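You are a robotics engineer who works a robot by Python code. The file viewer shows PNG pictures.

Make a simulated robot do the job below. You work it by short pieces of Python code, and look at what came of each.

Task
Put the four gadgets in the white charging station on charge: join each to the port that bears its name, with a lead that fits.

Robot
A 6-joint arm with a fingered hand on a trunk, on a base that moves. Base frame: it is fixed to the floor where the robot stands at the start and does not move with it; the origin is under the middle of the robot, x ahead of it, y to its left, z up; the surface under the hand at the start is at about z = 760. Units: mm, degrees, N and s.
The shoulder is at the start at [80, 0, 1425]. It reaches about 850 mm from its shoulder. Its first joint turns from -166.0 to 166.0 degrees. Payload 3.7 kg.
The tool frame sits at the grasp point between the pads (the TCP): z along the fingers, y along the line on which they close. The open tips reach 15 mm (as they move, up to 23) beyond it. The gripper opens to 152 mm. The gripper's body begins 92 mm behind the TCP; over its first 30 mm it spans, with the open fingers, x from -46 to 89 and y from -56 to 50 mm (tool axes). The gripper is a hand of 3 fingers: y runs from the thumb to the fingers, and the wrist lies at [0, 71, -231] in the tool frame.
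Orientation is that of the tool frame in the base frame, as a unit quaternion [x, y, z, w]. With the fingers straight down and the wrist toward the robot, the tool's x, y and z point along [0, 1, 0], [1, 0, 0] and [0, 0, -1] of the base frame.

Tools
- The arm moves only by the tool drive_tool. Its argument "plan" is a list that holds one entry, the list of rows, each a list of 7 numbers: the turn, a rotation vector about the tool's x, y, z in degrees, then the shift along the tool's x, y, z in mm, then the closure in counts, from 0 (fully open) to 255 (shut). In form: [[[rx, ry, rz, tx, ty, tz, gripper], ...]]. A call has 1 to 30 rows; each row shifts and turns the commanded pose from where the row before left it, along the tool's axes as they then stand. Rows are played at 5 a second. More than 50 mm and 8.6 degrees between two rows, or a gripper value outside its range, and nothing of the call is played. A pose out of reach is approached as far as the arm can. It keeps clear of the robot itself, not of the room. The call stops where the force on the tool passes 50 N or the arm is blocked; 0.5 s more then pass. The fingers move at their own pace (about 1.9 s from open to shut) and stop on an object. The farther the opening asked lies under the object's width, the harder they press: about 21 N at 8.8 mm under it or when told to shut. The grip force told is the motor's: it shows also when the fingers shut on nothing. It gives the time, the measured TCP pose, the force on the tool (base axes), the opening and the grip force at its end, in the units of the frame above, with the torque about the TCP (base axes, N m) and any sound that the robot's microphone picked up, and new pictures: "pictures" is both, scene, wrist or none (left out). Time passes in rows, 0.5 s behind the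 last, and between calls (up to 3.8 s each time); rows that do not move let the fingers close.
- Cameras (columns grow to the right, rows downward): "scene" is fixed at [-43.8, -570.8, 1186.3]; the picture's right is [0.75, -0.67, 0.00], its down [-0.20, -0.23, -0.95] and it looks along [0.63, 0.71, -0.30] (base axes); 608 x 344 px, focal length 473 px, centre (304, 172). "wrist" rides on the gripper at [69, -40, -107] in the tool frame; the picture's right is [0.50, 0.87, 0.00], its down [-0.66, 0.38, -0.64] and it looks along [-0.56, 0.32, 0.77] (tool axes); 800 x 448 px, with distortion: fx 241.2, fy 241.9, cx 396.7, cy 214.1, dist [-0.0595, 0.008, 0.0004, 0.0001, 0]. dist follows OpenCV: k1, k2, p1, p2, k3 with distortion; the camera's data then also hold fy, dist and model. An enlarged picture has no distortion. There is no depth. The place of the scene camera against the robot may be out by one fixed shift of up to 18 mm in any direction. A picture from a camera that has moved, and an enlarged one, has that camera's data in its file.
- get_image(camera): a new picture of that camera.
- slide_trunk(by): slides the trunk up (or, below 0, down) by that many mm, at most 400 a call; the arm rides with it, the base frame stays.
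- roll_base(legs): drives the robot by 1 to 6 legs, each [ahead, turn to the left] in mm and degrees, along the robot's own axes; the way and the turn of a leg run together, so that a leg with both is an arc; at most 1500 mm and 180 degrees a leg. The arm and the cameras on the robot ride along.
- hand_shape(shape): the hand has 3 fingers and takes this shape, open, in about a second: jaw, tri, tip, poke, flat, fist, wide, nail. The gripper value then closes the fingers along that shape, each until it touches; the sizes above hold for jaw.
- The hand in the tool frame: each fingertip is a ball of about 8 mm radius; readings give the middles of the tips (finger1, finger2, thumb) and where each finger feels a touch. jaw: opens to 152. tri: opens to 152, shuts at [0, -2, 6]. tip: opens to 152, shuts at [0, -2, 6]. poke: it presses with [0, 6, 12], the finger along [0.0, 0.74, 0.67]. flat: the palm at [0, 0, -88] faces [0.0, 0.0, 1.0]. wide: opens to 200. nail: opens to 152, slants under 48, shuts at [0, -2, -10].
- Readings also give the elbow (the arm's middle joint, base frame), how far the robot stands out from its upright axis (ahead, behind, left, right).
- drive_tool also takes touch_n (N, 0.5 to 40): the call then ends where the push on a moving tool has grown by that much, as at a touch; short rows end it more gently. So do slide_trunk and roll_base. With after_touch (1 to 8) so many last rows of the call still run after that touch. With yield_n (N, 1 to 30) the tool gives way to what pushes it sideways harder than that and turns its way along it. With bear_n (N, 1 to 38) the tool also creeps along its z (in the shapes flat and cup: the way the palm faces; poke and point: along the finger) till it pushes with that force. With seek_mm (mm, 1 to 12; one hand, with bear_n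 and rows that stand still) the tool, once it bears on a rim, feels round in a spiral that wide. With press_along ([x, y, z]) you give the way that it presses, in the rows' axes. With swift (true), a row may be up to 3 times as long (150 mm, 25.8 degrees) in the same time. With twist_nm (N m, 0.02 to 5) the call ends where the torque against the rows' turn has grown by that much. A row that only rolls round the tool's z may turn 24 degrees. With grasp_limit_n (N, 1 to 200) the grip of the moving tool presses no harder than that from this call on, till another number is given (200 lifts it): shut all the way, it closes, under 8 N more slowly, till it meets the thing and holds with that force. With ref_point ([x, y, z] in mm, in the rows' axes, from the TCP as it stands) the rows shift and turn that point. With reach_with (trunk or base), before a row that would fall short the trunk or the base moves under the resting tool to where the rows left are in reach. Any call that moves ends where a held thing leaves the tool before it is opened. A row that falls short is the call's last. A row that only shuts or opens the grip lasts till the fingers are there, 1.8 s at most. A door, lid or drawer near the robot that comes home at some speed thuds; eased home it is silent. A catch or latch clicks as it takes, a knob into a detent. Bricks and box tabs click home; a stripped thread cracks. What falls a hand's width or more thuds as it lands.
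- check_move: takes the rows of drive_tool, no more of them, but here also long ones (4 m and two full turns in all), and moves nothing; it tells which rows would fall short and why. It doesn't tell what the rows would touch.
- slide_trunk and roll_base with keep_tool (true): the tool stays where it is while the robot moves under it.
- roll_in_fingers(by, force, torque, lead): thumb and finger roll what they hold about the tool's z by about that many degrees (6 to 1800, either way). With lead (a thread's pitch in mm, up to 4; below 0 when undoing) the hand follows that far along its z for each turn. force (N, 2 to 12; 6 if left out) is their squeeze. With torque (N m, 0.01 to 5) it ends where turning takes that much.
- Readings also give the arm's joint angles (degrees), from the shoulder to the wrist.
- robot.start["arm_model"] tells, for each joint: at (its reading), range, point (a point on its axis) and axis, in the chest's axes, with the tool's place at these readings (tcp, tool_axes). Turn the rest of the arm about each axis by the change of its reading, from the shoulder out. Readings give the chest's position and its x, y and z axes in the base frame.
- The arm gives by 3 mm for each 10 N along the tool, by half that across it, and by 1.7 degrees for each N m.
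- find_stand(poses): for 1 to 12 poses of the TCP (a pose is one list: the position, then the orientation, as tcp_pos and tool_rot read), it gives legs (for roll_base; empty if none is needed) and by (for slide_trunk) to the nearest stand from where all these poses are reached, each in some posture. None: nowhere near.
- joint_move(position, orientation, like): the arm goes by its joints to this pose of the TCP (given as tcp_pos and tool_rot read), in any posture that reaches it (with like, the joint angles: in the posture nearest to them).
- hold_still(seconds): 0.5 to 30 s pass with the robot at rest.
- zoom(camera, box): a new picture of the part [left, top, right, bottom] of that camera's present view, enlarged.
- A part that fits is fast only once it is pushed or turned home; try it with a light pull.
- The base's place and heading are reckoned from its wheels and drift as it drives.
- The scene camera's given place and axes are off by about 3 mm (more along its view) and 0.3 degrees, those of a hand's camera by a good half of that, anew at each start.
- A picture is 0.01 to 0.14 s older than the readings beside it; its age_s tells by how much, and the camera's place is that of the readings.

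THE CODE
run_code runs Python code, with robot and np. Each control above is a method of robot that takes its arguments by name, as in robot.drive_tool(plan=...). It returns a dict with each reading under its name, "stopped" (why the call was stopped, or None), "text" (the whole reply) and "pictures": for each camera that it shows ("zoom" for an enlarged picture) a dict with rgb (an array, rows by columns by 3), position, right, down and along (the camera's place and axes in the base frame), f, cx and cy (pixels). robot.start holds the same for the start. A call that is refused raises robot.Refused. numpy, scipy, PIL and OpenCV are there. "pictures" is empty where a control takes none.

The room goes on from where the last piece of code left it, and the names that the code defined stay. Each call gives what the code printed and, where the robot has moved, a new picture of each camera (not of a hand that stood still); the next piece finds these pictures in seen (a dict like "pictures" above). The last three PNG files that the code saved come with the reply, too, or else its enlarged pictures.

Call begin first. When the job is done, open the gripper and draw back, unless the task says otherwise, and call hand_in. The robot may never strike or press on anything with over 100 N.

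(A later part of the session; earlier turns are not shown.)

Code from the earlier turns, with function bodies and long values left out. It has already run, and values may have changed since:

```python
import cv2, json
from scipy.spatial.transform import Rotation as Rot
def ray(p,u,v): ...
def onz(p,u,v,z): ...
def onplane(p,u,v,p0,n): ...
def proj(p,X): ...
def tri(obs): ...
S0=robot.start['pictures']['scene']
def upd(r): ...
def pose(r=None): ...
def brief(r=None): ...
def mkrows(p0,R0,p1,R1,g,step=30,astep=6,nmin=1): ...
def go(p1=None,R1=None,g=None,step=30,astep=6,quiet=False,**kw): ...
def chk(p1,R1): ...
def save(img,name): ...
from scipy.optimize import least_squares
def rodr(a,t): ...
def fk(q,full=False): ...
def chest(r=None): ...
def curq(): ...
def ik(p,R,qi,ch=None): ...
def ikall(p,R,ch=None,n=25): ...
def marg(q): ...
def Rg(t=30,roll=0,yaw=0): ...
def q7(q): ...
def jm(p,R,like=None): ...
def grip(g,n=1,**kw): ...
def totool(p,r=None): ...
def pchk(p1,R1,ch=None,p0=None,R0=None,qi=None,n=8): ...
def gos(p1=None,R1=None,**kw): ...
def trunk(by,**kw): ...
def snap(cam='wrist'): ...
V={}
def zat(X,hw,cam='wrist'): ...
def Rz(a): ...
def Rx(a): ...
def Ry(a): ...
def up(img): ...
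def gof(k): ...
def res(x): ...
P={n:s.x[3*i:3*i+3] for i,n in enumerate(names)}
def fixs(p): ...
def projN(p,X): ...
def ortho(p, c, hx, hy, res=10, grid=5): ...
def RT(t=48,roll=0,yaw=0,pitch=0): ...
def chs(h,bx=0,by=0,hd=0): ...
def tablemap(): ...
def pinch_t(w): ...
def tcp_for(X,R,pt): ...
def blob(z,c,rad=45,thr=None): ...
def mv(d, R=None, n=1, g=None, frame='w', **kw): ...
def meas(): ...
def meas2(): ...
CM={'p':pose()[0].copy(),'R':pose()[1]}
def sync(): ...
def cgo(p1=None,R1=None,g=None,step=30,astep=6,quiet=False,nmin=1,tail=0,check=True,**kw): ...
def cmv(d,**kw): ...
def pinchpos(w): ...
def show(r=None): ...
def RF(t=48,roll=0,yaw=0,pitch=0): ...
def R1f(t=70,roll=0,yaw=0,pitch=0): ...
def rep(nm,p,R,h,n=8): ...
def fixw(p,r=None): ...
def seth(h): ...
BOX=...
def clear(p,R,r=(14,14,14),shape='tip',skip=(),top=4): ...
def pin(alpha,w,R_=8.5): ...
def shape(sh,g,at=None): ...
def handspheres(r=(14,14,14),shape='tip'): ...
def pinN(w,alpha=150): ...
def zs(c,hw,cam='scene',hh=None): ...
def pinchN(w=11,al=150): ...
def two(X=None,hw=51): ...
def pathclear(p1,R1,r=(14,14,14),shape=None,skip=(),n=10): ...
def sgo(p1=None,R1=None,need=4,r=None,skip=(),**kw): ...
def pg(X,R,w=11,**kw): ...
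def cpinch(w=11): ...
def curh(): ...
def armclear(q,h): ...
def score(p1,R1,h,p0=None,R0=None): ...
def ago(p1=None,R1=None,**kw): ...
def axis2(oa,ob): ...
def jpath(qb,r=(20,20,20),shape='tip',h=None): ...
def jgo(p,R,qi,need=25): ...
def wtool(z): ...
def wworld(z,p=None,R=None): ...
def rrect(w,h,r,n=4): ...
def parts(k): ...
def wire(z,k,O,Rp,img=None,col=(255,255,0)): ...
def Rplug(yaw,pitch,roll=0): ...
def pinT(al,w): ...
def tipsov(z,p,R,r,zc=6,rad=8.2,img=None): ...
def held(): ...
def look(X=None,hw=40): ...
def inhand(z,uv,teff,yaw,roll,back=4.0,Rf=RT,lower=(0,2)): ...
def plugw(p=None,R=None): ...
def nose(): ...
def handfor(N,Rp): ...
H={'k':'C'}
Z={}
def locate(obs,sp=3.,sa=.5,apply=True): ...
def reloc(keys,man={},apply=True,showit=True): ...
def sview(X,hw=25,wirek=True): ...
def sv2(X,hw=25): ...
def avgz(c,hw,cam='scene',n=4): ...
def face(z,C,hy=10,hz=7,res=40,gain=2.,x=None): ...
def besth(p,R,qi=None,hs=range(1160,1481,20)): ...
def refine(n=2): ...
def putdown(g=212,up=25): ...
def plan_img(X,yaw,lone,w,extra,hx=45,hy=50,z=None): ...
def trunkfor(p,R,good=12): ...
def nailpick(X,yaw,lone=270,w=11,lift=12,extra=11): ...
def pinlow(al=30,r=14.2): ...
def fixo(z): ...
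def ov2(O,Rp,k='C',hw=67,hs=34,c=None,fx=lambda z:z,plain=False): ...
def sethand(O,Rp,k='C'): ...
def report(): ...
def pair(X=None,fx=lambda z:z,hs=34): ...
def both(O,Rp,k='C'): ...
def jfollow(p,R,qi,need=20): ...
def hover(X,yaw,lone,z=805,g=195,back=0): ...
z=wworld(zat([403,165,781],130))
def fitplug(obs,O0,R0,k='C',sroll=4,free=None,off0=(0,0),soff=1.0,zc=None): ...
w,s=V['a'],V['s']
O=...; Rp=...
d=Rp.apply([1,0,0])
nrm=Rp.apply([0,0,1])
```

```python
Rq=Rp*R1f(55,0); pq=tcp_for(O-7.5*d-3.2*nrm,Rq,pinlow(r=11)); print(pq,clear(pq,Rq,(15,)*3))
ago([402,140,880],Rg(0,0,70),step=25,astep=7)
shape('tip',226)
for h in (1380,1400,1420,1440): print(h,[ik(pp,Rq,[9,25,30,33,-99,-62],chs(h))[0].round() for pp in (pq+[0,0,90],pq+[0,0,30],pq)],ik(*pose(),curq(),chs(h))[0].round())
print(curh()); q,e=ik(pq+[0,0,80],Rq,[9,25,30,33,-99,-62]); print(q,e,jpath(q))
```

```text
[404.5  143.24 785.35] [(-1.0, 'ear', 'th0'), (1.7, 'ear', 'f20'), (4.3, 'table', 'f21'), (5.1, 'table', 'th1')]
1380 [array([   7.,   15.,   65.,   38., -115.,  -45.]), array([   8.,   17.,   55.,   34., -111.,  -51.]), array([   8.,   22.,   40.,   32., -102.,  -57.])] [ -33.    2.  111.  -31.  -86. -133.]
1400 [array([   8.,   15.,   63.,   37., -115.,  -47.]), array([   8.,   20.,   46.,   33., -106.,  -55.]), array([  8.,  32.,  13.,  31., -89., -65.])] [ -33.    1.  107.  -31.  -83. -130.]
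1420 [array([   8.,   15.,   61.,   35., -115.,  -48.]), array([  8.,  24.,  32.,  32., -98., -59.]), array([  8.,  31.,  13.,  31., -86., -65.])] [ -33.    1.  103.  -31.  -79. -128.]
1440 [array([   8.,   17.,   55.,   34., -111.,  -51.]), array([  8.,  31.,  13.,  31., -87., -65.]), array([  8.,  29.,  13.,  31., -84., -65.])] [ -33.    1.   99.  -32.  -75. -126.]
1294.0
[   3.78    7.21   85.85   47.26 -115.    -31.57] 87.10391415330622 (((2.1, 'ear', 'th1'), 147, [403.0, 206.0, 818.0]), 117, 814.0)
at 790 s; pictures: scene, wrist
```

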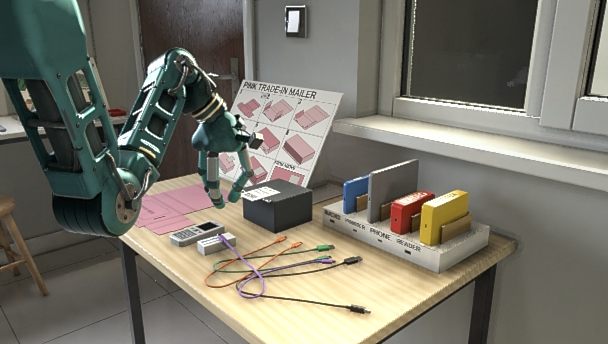

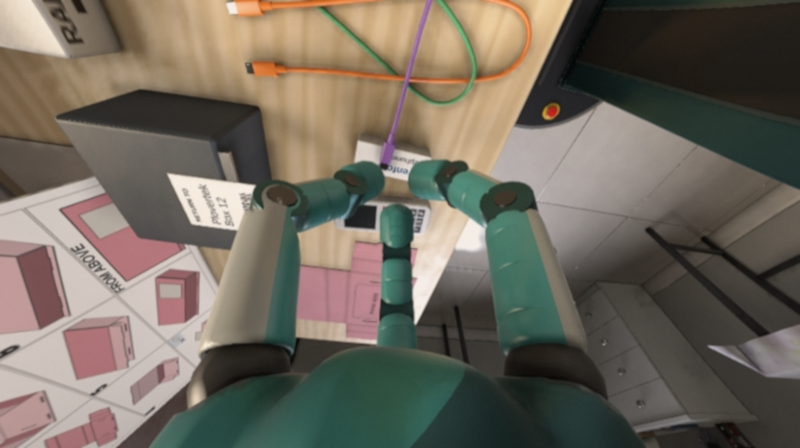

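```python
r=upd(robot.slide_trunk(by=float(1460-curh()))); sync()
QBOX=[8,17,55,34,-111,-51]
jfollow(pq+[0,0,105],Rq,QBOX,need=30)
print(clear(CM['p']-[0,0,80],CM['R'],(16,)*3))
r=upd(robot.slide_trunk(by=-80.)); sync(); brief(); refine(2)
V['w']=wworld(zs([397,175],90,'wrist')); im=wire(V['w'],'C',O,Rp); save(im,'a.png')
```

```text
jpath [   8.   17.   53.   34. -110.  -51.] (((89.6, 'ear', 'f20'), 161, [405.0, 143.0, 890.0]), 161, 890.0)
q [   8.4   16.8   54.5   33.8 -110.6  -51.1] miss [-1.  -0.8 -1. ] []
[(11.9, 'ear', 'th0'), (13.1, 'ear', 'f20'), (24.1, 'ear', 'th1'), (28.1, 'table', 'f21')]
t 801.0 stop: None | p [402.8 142.5 809.6] | F [-0.1, 0.0, -0.1] T [0.0, 0.0, -0.02] | w 16.8 gf 0.1 | q [8.4, 16.9, 0.0, 53.8, 33.7, -110.1, -51.4]
    {'fingertips': [[13.9, 8.4, 6.2], [-14.2, 8.0, 5.9], [0.2, -17.8, 6.6]]}
refine [ 0.28 -0.08 -0.5 ] [-0.03 -0.05 -0.03]
at 803 s; pictures: scene, wrist, a.png
```

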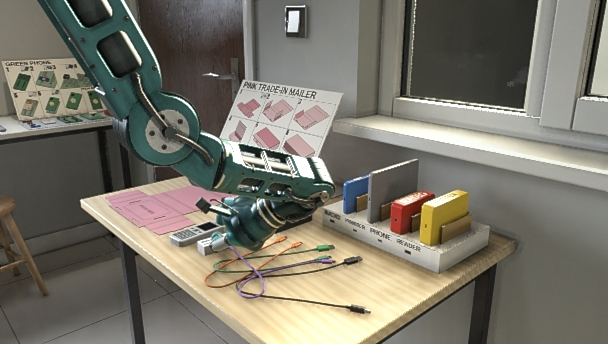

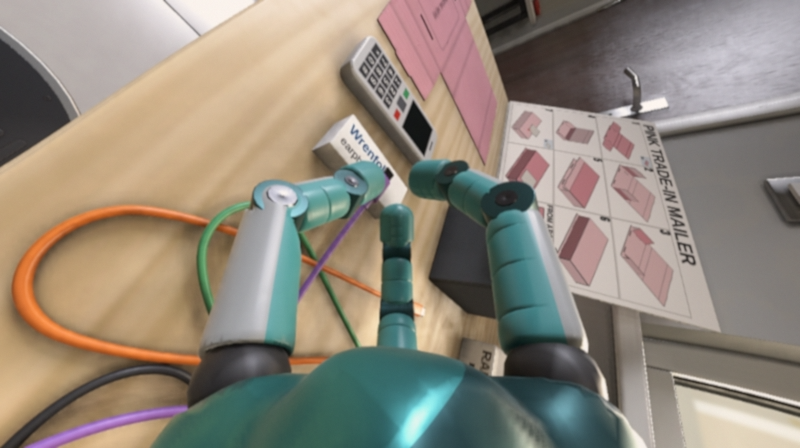

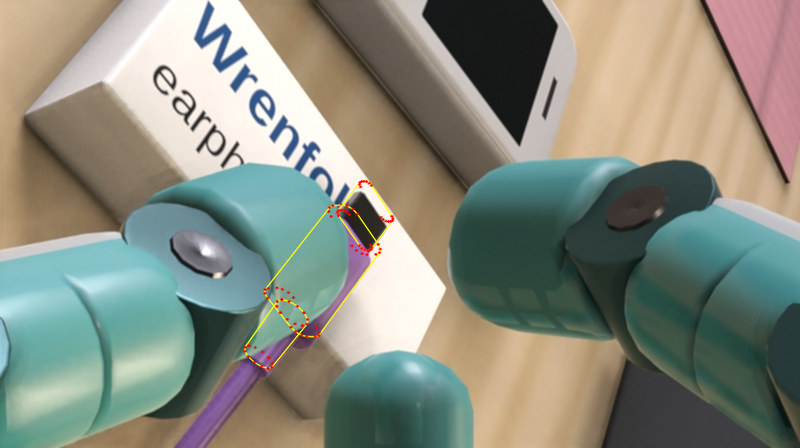

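```python
sgo(pq+[0,0,9]-2*d,Rq,step=6,need=0,tail=2,touch_n=2.5); show(); refine(1)
V['w']=wworld(zs([397,190],67,'wrist')); im=tipsov(V['w'],CM['p'],CM['R'],16.4,img=wire(V['w'],'C',O,Rp)); save(im,'a.png'); save(V['w']['rgb'],'b.png')
```

```text
z [404.2, 140.8, 794.2] F [-0.04, 0.24, -0.37] w 16.8 gf 0.1 tips [[13.9, 8.4, 6.2], [-14.2, 8.0, 5.9], [0.2, -17.8, 6.6]] touch None 
refine [ 0.35 -0.44 -0.02] [0.31 0.27 0.28]
at 805 s; pictures: scene, wrist, a.png, b.png
```

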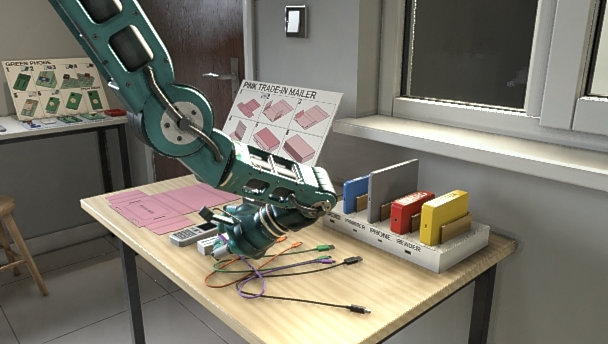

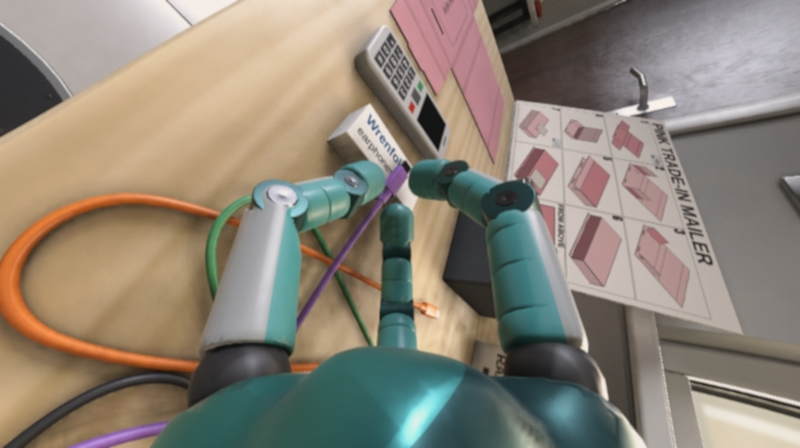

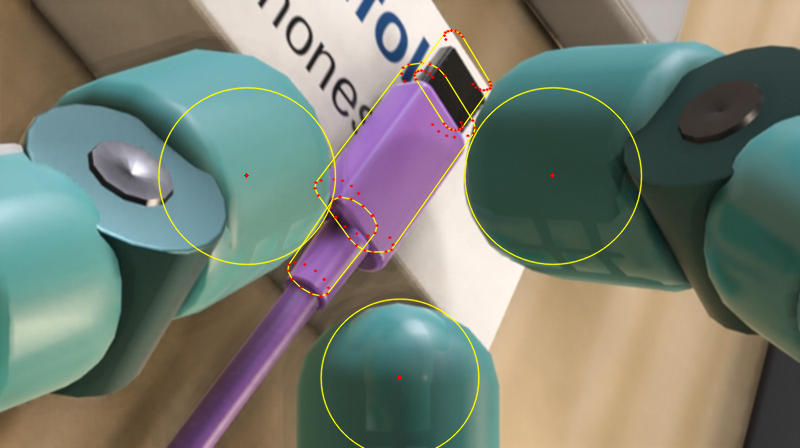

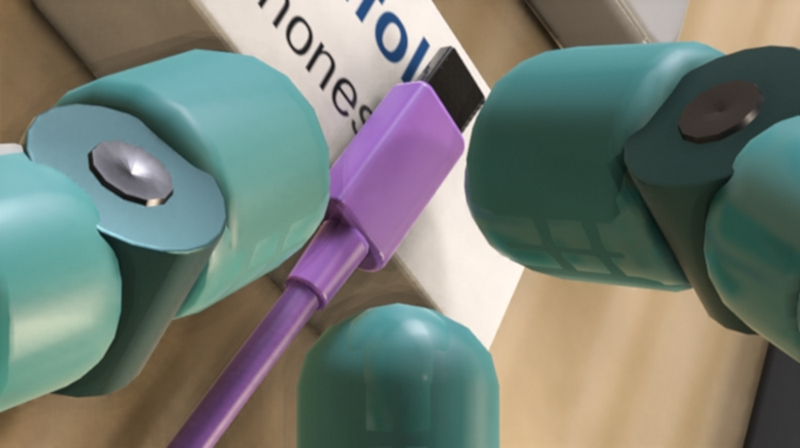

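```python
w=V['w']
def shiftfit(z,pts,O,Rp,sz=.6,sxy=3):
    def f(x):
        r=[]
        for pt_,uv in pts:
            X=O+x+Rp.apply([pt_,0,0] if np.isscalar(pt_) else pt_); dep=(X-z['position'])@z['along']; r+=list((proj(z,X)-uv)*dep/z['f']/.3)
        return np.r_[r,x[:2]/sxy,x[2]/sz]
    s=least_squares(f,np.zeros(3)); print('shift',s.x.round(2),'res',(s.fun[:-3]*.3).round(2)); return O+s.x
O=shiftfit(w,[(-9,(307,291)),([24.7,3.7,1.2],(452,47)),([24.7,-3.7,1.2],(486,99)),([18,4.6,2.4],(428,84))],O,Rp)
pq=tcp_for(O-7.5*d-3.2*nrm,Rq,pinlow(r=11))
r=cgo(pq,Rq,step=1.5,quiet=True,tail=2,touch_n=2); show()
V['w']=wworld(zs([397,190],67,'wrist')); im=tipsov(V['w'],CM['p'],CM['R'],16.4,img=wire(V['w'],'C',O,Rp)); save(im,'a.png')
```

```text
shift [ 0.79 -1.27 -0.64] res [-0.4   0.34  0.33  0.01  0.1   0.06  0.1  -0.43]
z [405.2, 141.4, 785.1] F [-0.57, 0.14, 0.21] w 16.8 gf 0.1 tips [[13.9, 8.4, 6.2], [-14.2, 8.0, 5.9], [0.2, -17.8, 6.6]] touch None
at 807 s; pictures: scene, wrist, a.png
```

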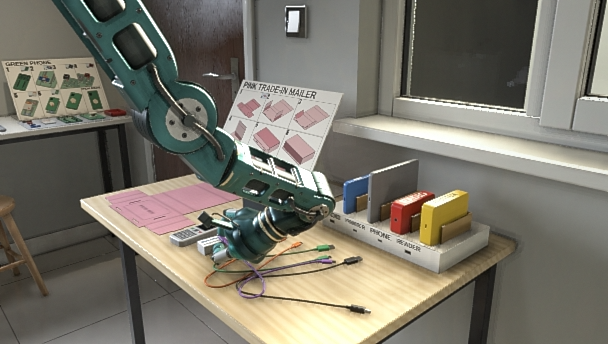

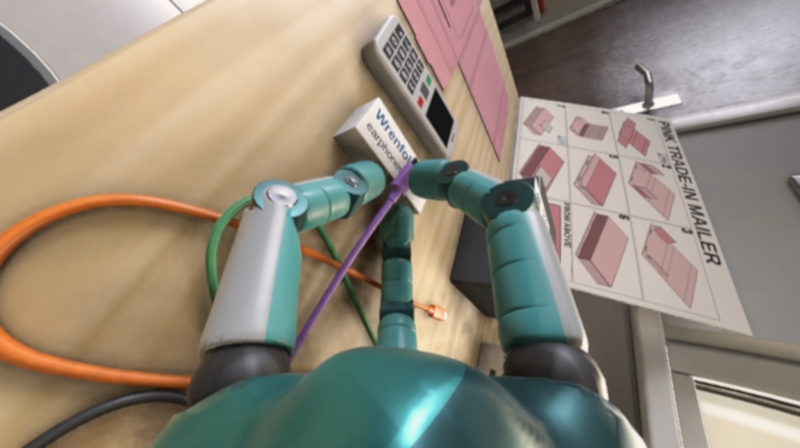

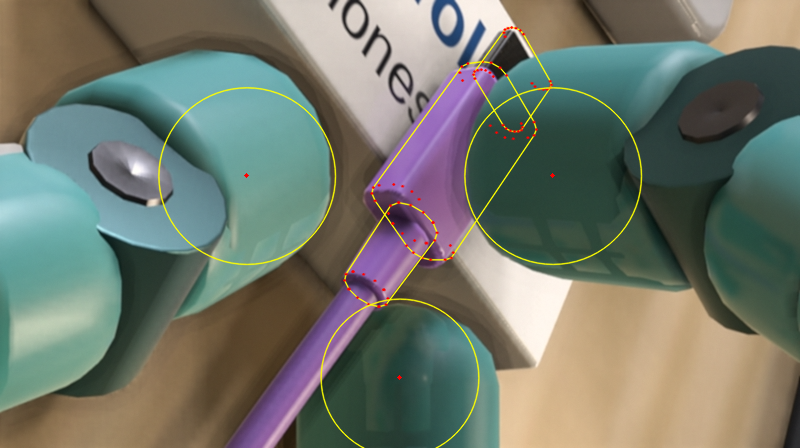

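```python
def wv(hw=50,c=(397,195)):
    V['w']=wworld(zs(list(c),hw,'wrist')); return V['w']['rgb']
grip(238,3,grasp_limit_n=3); show(); a=wv()
grip(247,4,grasp_limit_n=3); show(); b=wv()
save(np.hstack([a,b]),'a.png')
```

```text
z [405.1, 141.4, 785.1] F [0.11, 0.07, 0.22] w 10.9 gf 0.0 tips [[11.2, 6.7, 6.0], [-10.8, 5.9, 6.0], [-0.1, -12.4, 5.7]] touch None 
z [405.1, 141.3, 785.1] F [-0.21, -0.13, 0.02] w 8.3 gf 2.9 tips [[10.2, 6.7, 5.5], [-9.0, 5.0, 5.5], [-0.3, -11.0, 5.3]] touch [[4.0, 1.5, 8.8], [-3.0, 1.3, 5.9], [-0.1, -4.3, 5.1]]
at 811 s; pictures: scene, wrist, a.png
```

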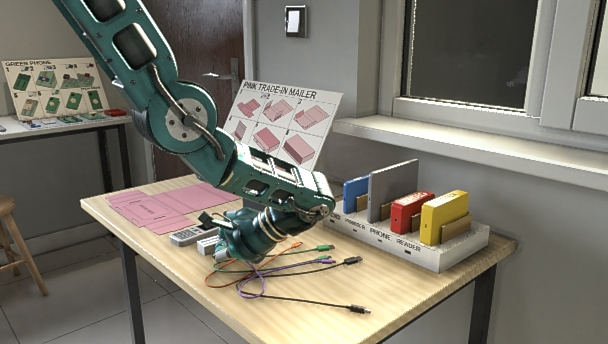

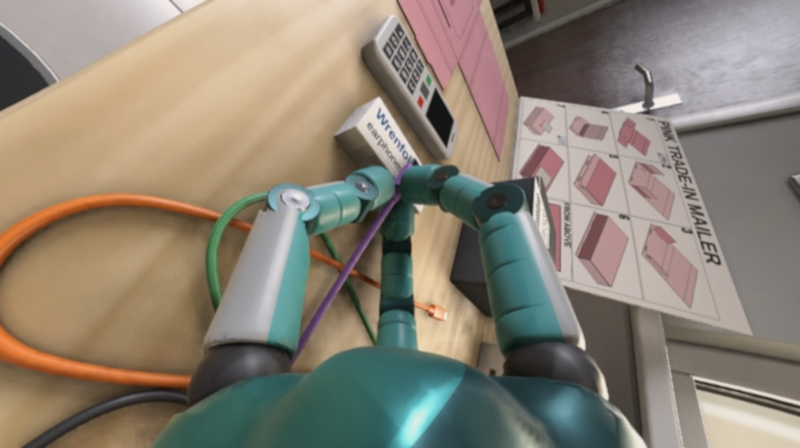

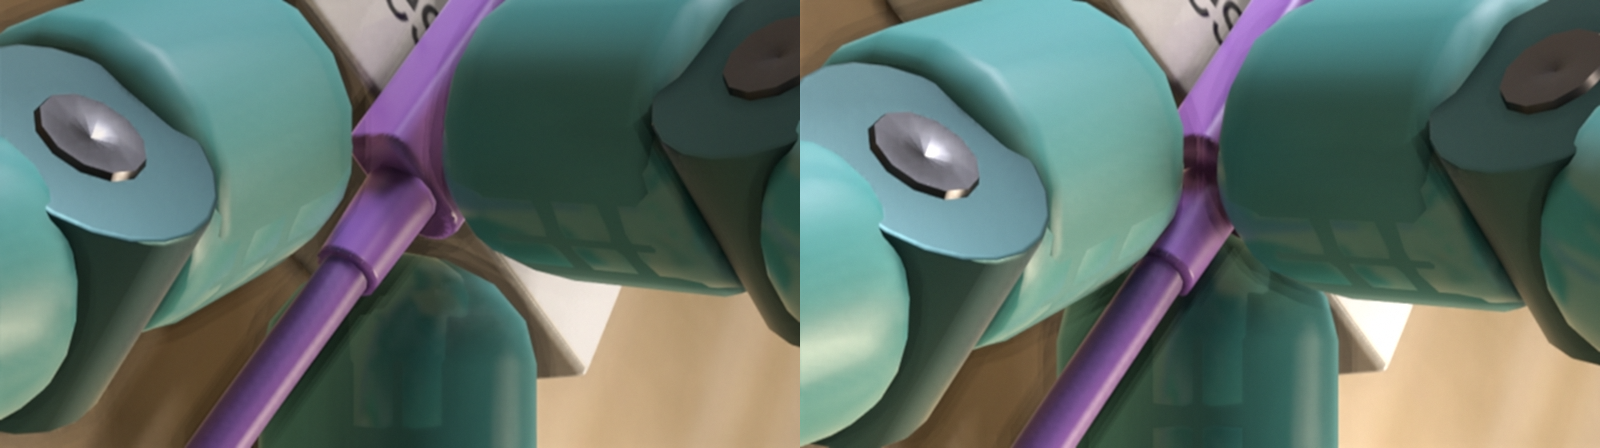

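```python
r=cmv([0,-3,12],step=3,quiet=True,tail=2); show(); held(); a=wv(c=(400,180))
ago([440,110,812],R1f(64,0,62),step=12,astep=5,need=3); held()
ago([520,30,815],R1f(64,0,25),step=14,astep=5,need=3); held(); show(); b=wv(c=(400,180))
save(np.hstack([a,b]),'a.png'); V['os']=fixs(zs(proj(fixs(S0),CM['p']),50)); save(cv2.resize(V['os']['rgb'],None,fx=1.5,fy=1.5),'b.png')
```

```text
z [404.8, 138.5, 796.2] F [-0.2, -0.21, 0.24] w 8.2 gf 2.9 tips [[9.2, 5.0, 4.9], [-9.0, 5.0, 5.5], [-0.3, -11.0, 5.3]] touch [[3.2, 1.9, 7.5], [-2.8, 2.0, 5.6], [-0.4, -3.9, 6.7]] 
z [518.1, 29.1, 815.2] F [0.8, 0.2, -0.8] w 8.2 gf 3.3 tips [[9.2, 5.0, 4.9], [-9.0, 5.0, 5.5], [-0.3, -11.0, 5.3]] touch [[3.8, 1.2, 7.2], [-2.7, 2.4, 5.4], [-0.2, -3.5, 6.0]]
at 816 s; pictures: scene, wrist, a.png, b.png
```

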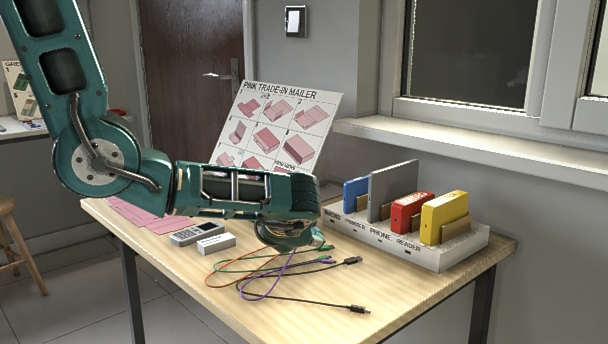

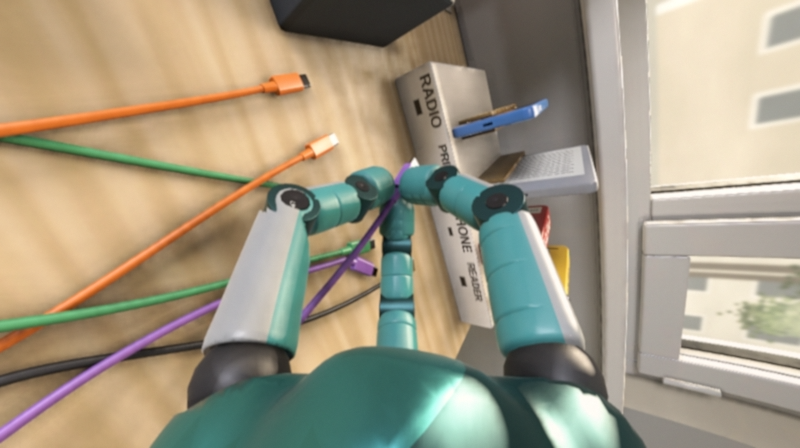

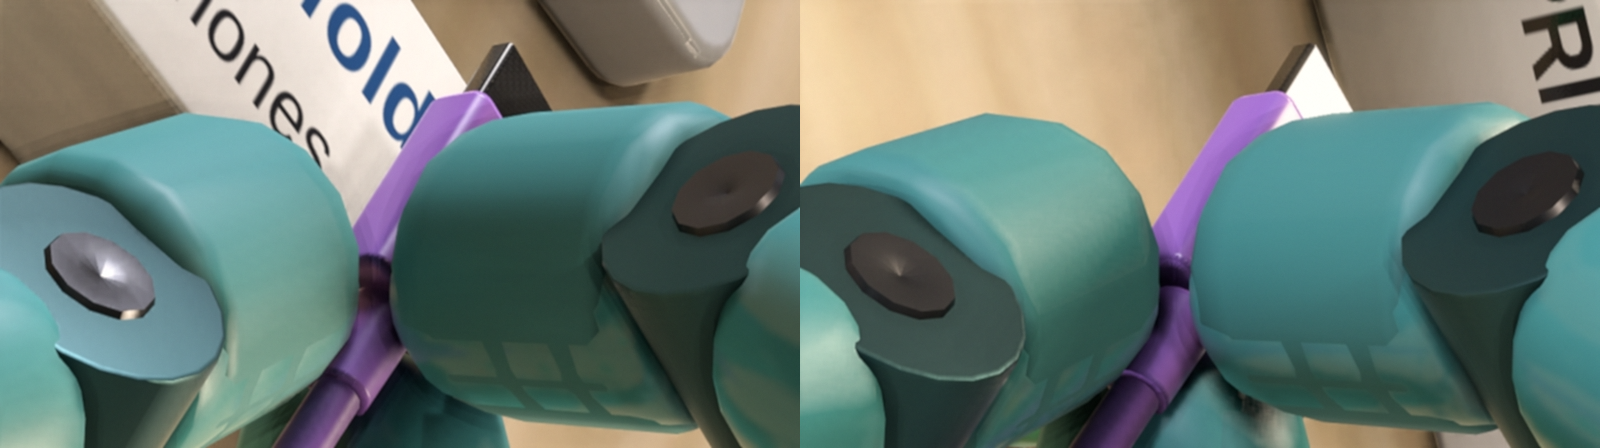

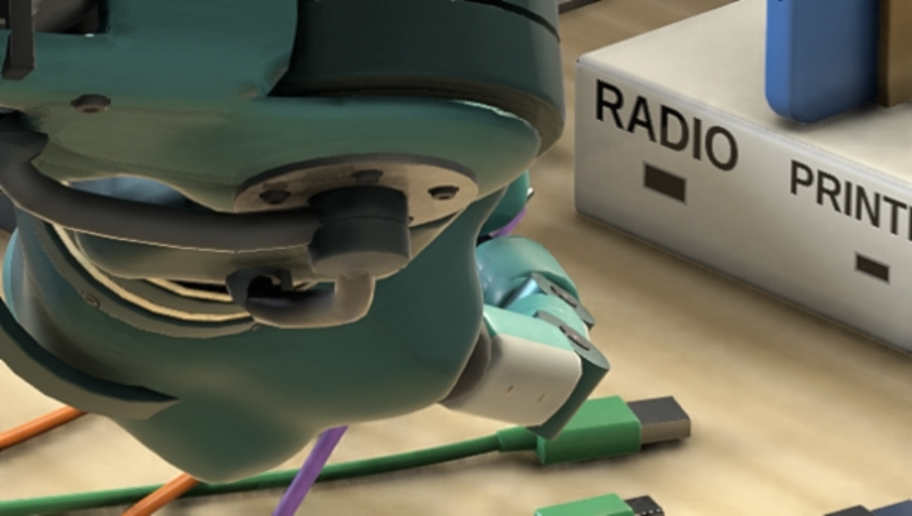

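```python
ago([575,-40,805],R1f(58,0,3),step=14,astep=5,need=3); held()
trunkfor([605,-48,785],R1f(56),good=25)
sgo([588,-48,797],R1f(56),step=8,need=3,tail=2); held(); show(); refine(1)
reloc(['pRADIO','pPRINTER','pPHONE','pREADER','blue','grey','red','yellow'],apply=False)
V['w']=wworld(zs([402,180],50,'wrist')); V['os']=fixs(zs(proj(fixs(S0),CM['p']+[14,0,-6]),34))
save(V['w']['rgb'],'a.png'); save(cv2.resize(V['os']['rgb'],None,fx=2,fy=2,interpolation=cv2.INTER_CUBIC),'b.png')
```

```text
z [588.1, -48.9, 797.5] F [-0.09, 0.0, -0.2] w 8.2 gf 2.6 tips [[9.2, 5.0, 4.9], [-9.0, 5.0, 5.5], [-0.3, -11.0, 5.3]] touch [[4.2, 2.2, 7.7], [-3.3, 1.1, 5.7], [0.1, -4.0, 6.0]] 
refine [ 0.07 -0.83  0.4 ] [-0.45 -0.36 -0.12]
Traceback (most recent call last):
  File "code182", line 4, in <module>
    reloc(['pRADIO','pPRINTER','pPHONE','pREADER','blue','grey','red','yellow'],apply=False)
    ~~~~~^^^^^^^^^^^^^^^^^^^^^^^^^^^^^^^^^^^^^^^^^^^^^^^^^^^^^^^^^^^^^^^^^^^^^^^^^^^^^^^^^^^
  File "code124", line 4, in reloc
    c=proj(fw,P[k]); z=zs(c,34,'wrist'); Z[k]=z; zw=wworld(z); u=proj(zw,P[k]); b=blob(z,u,rad=110)
                                                                                  ~~~~^^^^^^^^^^^^^
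  File "code26", line 5, in blob
    lo=np.percentile(sub,0.5);hi=np.percentile(sub,60); m=(sub<(thr or (lo+hi)/2)).astype(np.uint8)
IndexError: index -1 is out of bounds for axis 0 with size 0
at 820 s; pictures: scene, wrist, 1080_zoom.png
```

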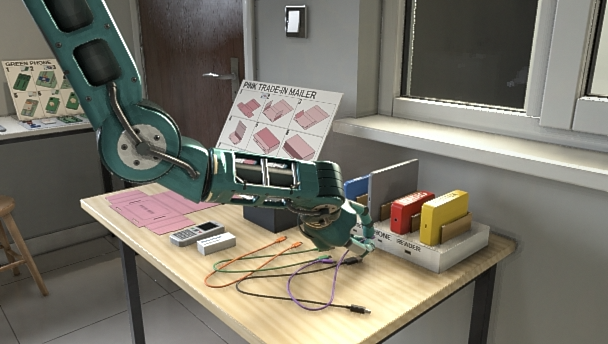

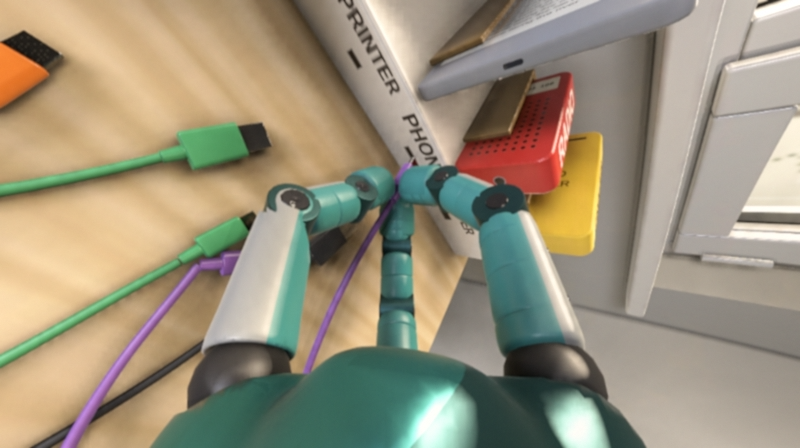

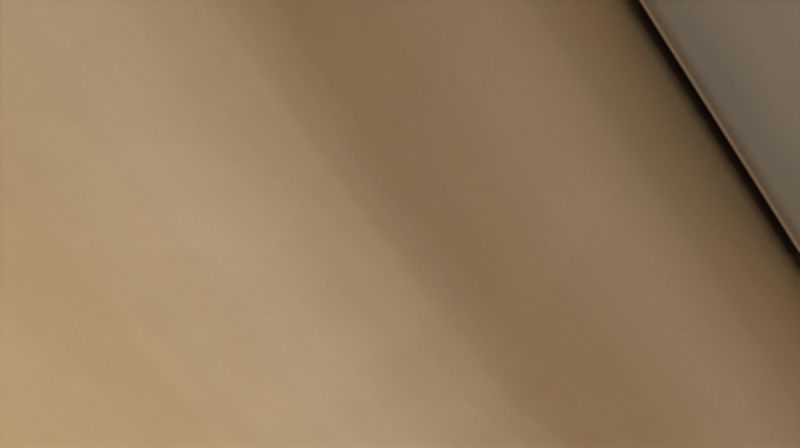

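```python
def blob(z,c,rad=45,thr=None):
    g=cv2.GaussianBlur(z['rgb'].astype(np.float32).mean(2),(0,0),1)
    u0,v0=int(c[0]),int(c[1]); a=max(0,u0-rad*2);b=max(0,v0-rad*2); sub=g[b:max(v0+rad*2,0),a:max(u0+rad*2,0)]
    if sub.size<100: return None
    loc=g[max(0,v0-rad):v0+rad,max(0,u0-rad):u0+rad]
    if loc.size<100: return None
    lo=np.percentile(loc,1);hi=np.percentile(loc,65); m=(sub<(thr or (lo*.6+hi*.4))).astype(np.uint8)
    n,lab,stt,cen=cv2.connectedComponentsWithStats(m); best=None
    for i in range(1,n):
        x,y,w,h,A=stt[i]
        if A<400 or x==0 or y==0 or x+w==sub.shape[1] or y+h==sub.shape[0]: continue
        pts=np.argwhere(lab==i)[:,::-1].astype(np.float32); ha=cv2.contourArea(cv2.convexHull(pts))
        if A/max(ha,1)<.88: continue
        dd=np.hypot(cen[i][0]+a-c[0],cen[i][1]+b-c[1])
        if best is None or dd<best[0]: best=(dd,cen[i]+[a,b],(w,h,A))
    return best
reloc(['pPRINTER','pPHONE','grey'],apply=False)
V['w']=wworld(zs([404,172],40,'wrist')); V['os']=fixs(zs(proj(fixs(S0),CM['p']+[14,0,-6]),34))
save(V['w']['rgb'],'a.png'); save(cv2.resize(V['os']['rgb'],None,fx=2,fy=2,interpolation=cv2.INTER_CUBIC),'b.png')
```

```text
pPRINTER [404. 228.] (array([370.2, 289.3]), [151, 217, 11491])
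pPHONE [398. 226.] (array([356.1, 253.8]), [112, 132, 5876])
grey [393. 230.] (array([305.7, 318.9]), [224, 121, 12418])
locate [ 0.48  1.56  3.69 -0.36  0.01 -0.23] res mm [ 0.04 -0.08  0.05  0.15 -0.07 -0.08]
at 820 s; pictures: loc.png, a.png, b.png
```

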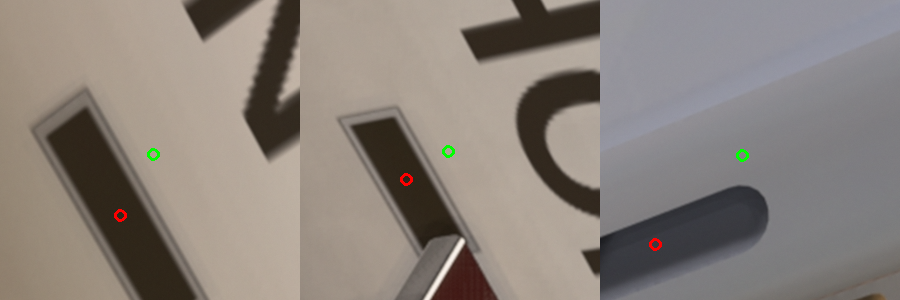

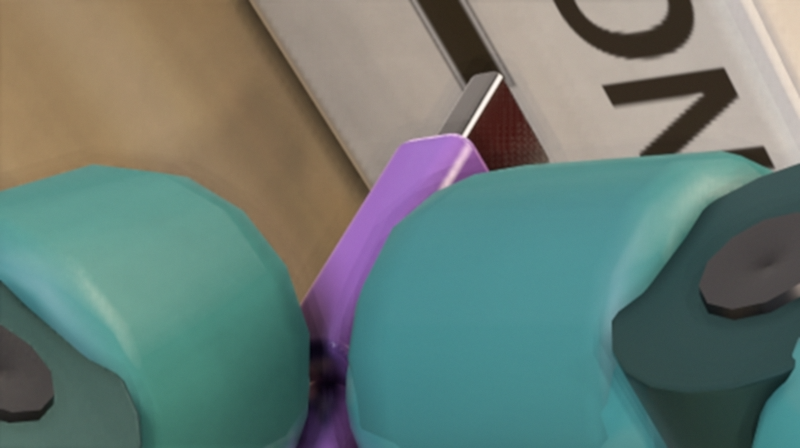

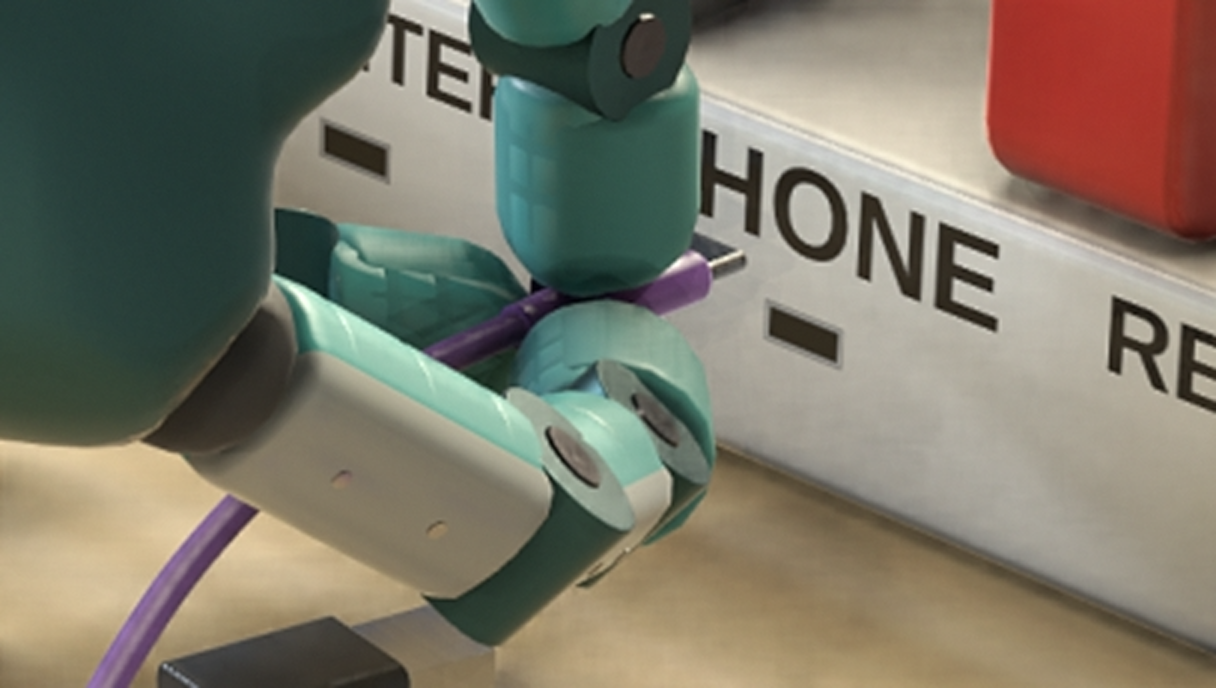

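```python
x=locate([(Z['pPRINTER'],P['pPRINTER'],np.array([370.2,289.3])),(Z['grey'],P['grey'],np.array([305.7,318.9])),(Z['pPHONE'],P['pPHONE']+[0,4.6,-1.8],np.array([301,199.])),(Z['pPHONE'],P['pPHONE']+[0,4.6,1.8],np.array([344,191.]))])
V['w']=wworld(V['w']); w,s=V['w'],V['os']
u=proj(s,P['pPHONE']); print('scene port',u*2,(803,333),proj(s,P['pPRINTER'])*2,(355,150))
O,Rp=fitplug([(w,[24.7,4.0,1.1],(502,75)),(w,[24.7,4.0,-1.1],(473,75)),(w,[18,4.7,2.3],(466,137)),(w,[18,4.7,-2.3],(404,143)),(s,[24.7,-4.1,0],(745/2,260/2)),(s,[18,-5.1,0],(708/2,277/2)),(s,-9,(520/2,317/2))],CM['p']+[5,0,-4],Rplug(0,0),free=s,soff=.2,sroll=8)
sethand(O,Rp); print(nose()-P['pPHONE']); save(both(O,Rp),'a.png'); save(wire(w,'C',O,Rp),'b.png')
```

```text
locate [ 0.69  1.52  3.59 -0.27  0.1  -0.16] res mm [ 0.05 -0.01 -0.02 -0.08 -0.09  0.07  0.08  0.02]
scene port [801.48 332.57] (803, 333) [355.3  150.11] (355, 150)
fit res mm [-0.22 -0.17 -0.23  0.14  0.27 -0.11  0.28  0.1  -0.3  -0.02  0.43 -0.   -0.2   0.1 ] scene off (right,up) [0.03 0.04]
O [596.7 -47.9 798.1] yaw 2.9 pitch -5.0 roll 2.5
in hand: yaw 3.6 t_eff 61.3 roll 1.2 tips in plug frame [array([1.2, 1.2, 9. ]), array([-6.4, -8.3, -4.7]), array([-5.7,  9.9, -5.9])]
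[-14.28   1.47  14.21]
at 820 s; pictures: a.png, b.png
```

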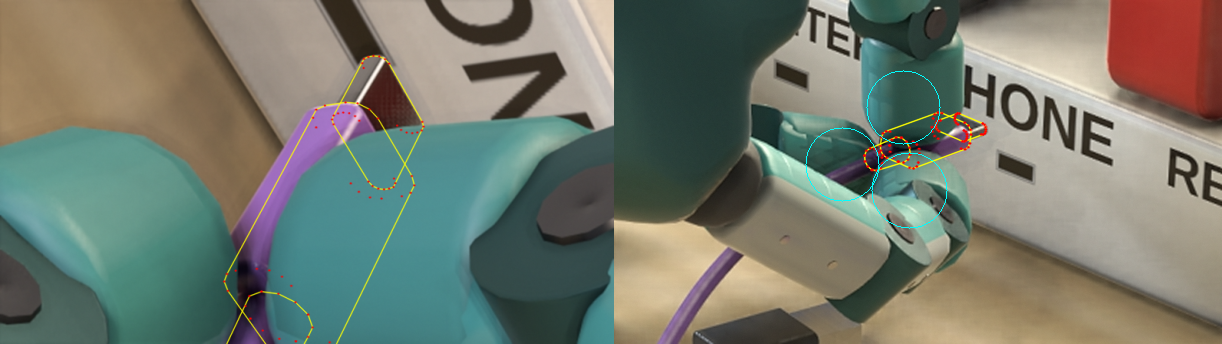

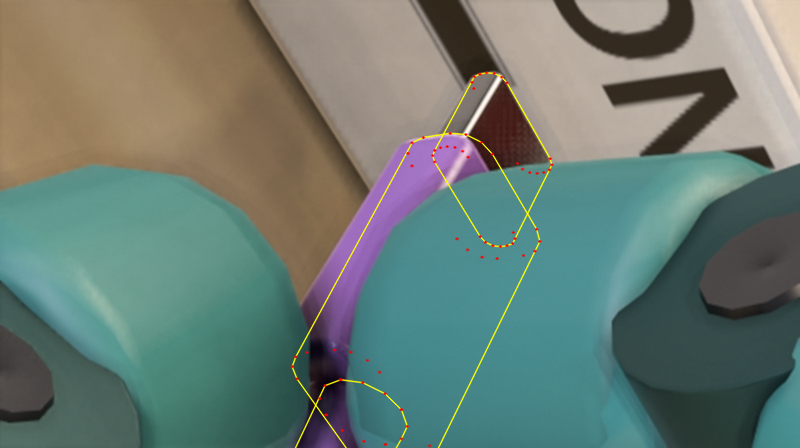

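```python
p,R=handfor(P['pPHONE']+[-8,0,0],Rplug(0,0,0)); print(p,clear(p-[0,0,3],R,(10.5,)*3,top=3))
cgo(p,R,step=4,astep=2,quiet=True,touch_n=2.5); show(); held()
p,R=handfor(P['pPHONE']+[-3,0,0],Rplug(0,0,0)); cgo(p,R,step=2,quiet=True,tail=2,touch_n=2); show()
PORT={'C':(9.2,3.6),'A':(13.0,5.6)}
def portov(im,z,C,k,vert=False,col=(0,255,0)):
    a,b=PORT[k]; a,b=(b,a) if vert else (a,b)
    u=projN(z,np.array([C+[0,sy*a/2,sz*b/2] for sy,sz in((1,1),(1,-1),(-1,-1),(-1,1))])); cv2.polylines(im,[(u*16).astype(np.int32)],True,col,1,cv2.LINE_AA,4); return im
def pview(key,vert=False,hs=25):
    C=P[key]; k=H['k']; zw=wworld(zat(C,34)); z2=fixs(zs(proj(fixs(S0),C+[-6,0,0]),hs)); V['w'],V['os']=zw,z2; rows=[]
    for z,sc in ((zw,1),(z2,1.3)):
        im=wire(z,k,*plugw()); im=portov(im,z,C,k,vert) if k in PORT else im
        h_,w_=im.shape[:2]; sl=(slice(max(0,h_//2-170),h_//2+170),slice(w_//2-230,w_//2+230))
        rows.append(np.hstack([cv2.resize(x[sl],(640,473),interpolation=cv2.INTER_CUBIC) for x in (z['rgb'],im)]))
    save(np.vstack(rows),'a.png')
pview('pPHONE')
```

```text
[594.73 -47.07 783.86] [(0.7, 'table', 'th1'), (2.6, 'table', 'th0'), (3.5, 'table', 'f21')]
z [592.2, -48.1, 780.6] F [1.4, -0.5, -0.1] w 8.2 gf 3.1 tips [[9.2, 5.0, 4.9], [-9.0, 5.0, 5.5], [-0.3, -11.0, 5.3]] touch [[5.2, 2.2, 8.5], [-2.3, 1.0, 6.1], [0.2, -4.5, 6.2]] 
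z [597.6, -49.1, 781.5] F [-0.34, 0.04, -0.51] w 8.2 gf 2.8 tips [[9.2, 5.0, 4.9], [-9.0, 5.0, 5.5], [-0.3, -11.0, 5.3]] touch [[3.9, 2.0, 8.1], [-3.0, 2.0, 5.8], [0.3, -4.0, 5.6]]
at 822 s; pictures: scene, wrist, a.png
```

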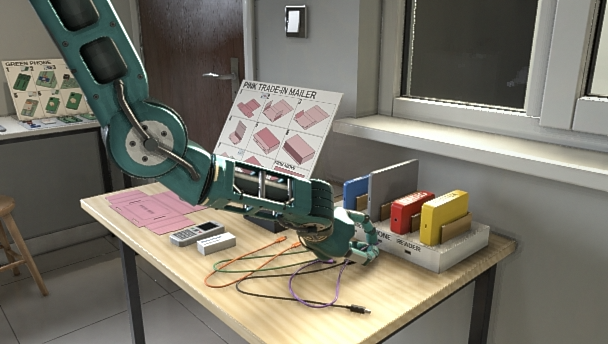

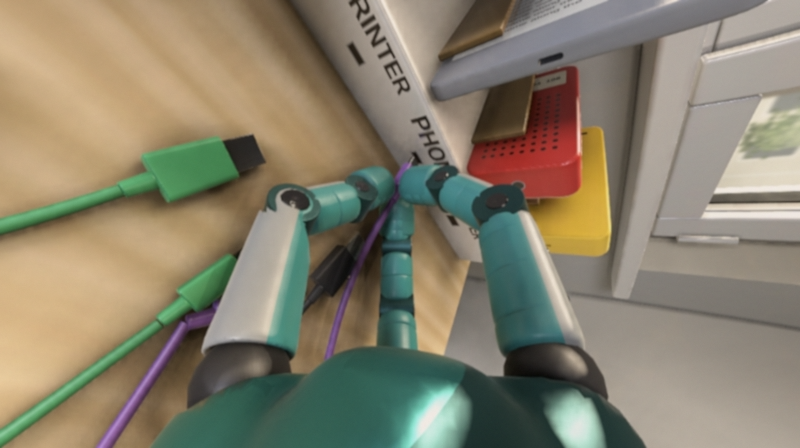

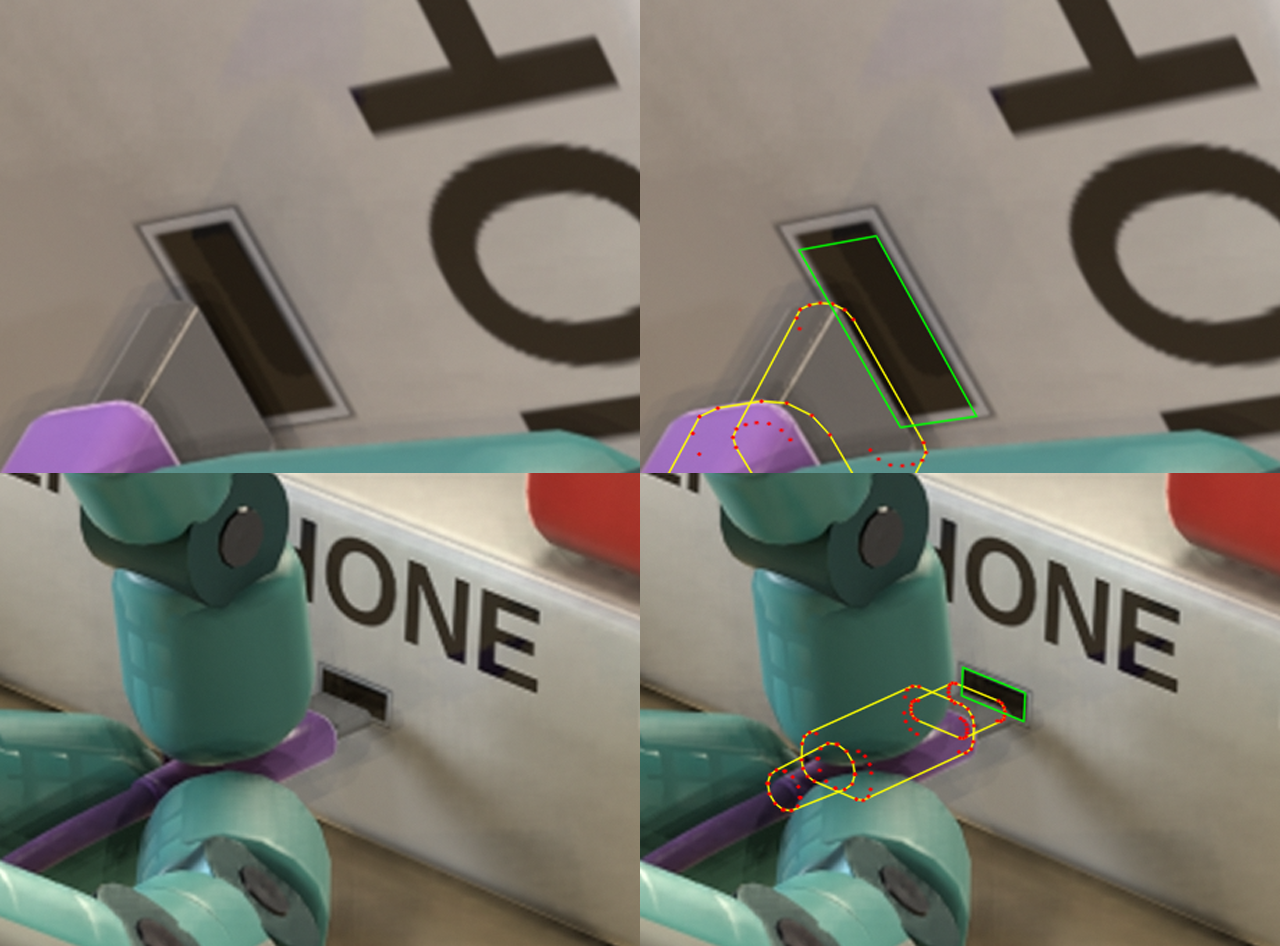

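```python
cmv([1.5,0.1,0.3],quiet=True,tail=1)
def push(n,dx=1.,fmax=6,dvec=(1,0,0)):
    for i in range(n):
        r=cmv(np.array(dvec)*dx,tail=3,quiet=True); f=np.array(r['mean force'])
        print(i,'p',r['tcp_pos'],'F',f,'w',r['grip_width'],'gf',r['grip_force'],r['stopped'] or '',{k:v for k,v in r.items() if 'sound' in k or 'hear' in k})
        if r['stopped'] or -f@np.array(dvec)>fmax or np.abs(f[1:]).max()>3: break
push(7,1.,5); show(); pview('pPHONE')
```

```text
0 p [598.5, -49.1, 781.4] F [-0.18 -0.16  0.03] w 8.2 gf 2.9  {}
1 p [602.5, -47.9, 781.9] F [-0.88  0.25  0.05] w 8.3 gf 3.2  {}
2 p [601.4, -48.3, 781.2] F [-1.69 -0.22 -0.22] w 8.3 gf 2.8  {}
3 p [601.9, -48.1, 781.1] F [-3.01 -0.05  0.09] w 8.4 gf 2.9  {}
4 p [602.7, -48.9, 781.0] F [-3.41  0.01 -0.43] w 8.4 gf 2.8  {}
5 p [603.1, -48.5, 780.5] F [-4.43  0.54  0.36] w 8.4 gf 2.5  {}
6 p [602.4, -47.8, 780.1] F [-4.94 -0.06 -0.13] w 8.4 gf 3.2  {}
z [602.4, -47.8, 780.1] F [-4.94, -0.06, -0.13] w 8.4 gf 3.2 tips [[9.2, 4.7, 4.2], [-9.0, 5.0, 5.5], [-0.3, -11.0, 5.3]] touch [[4.0, 1.6, 8.4], [-3.3, 3.1, 7.7], [0.6, -4.5, 7.0]]
at 829 s; pictures: scene, wrist, a.png
```

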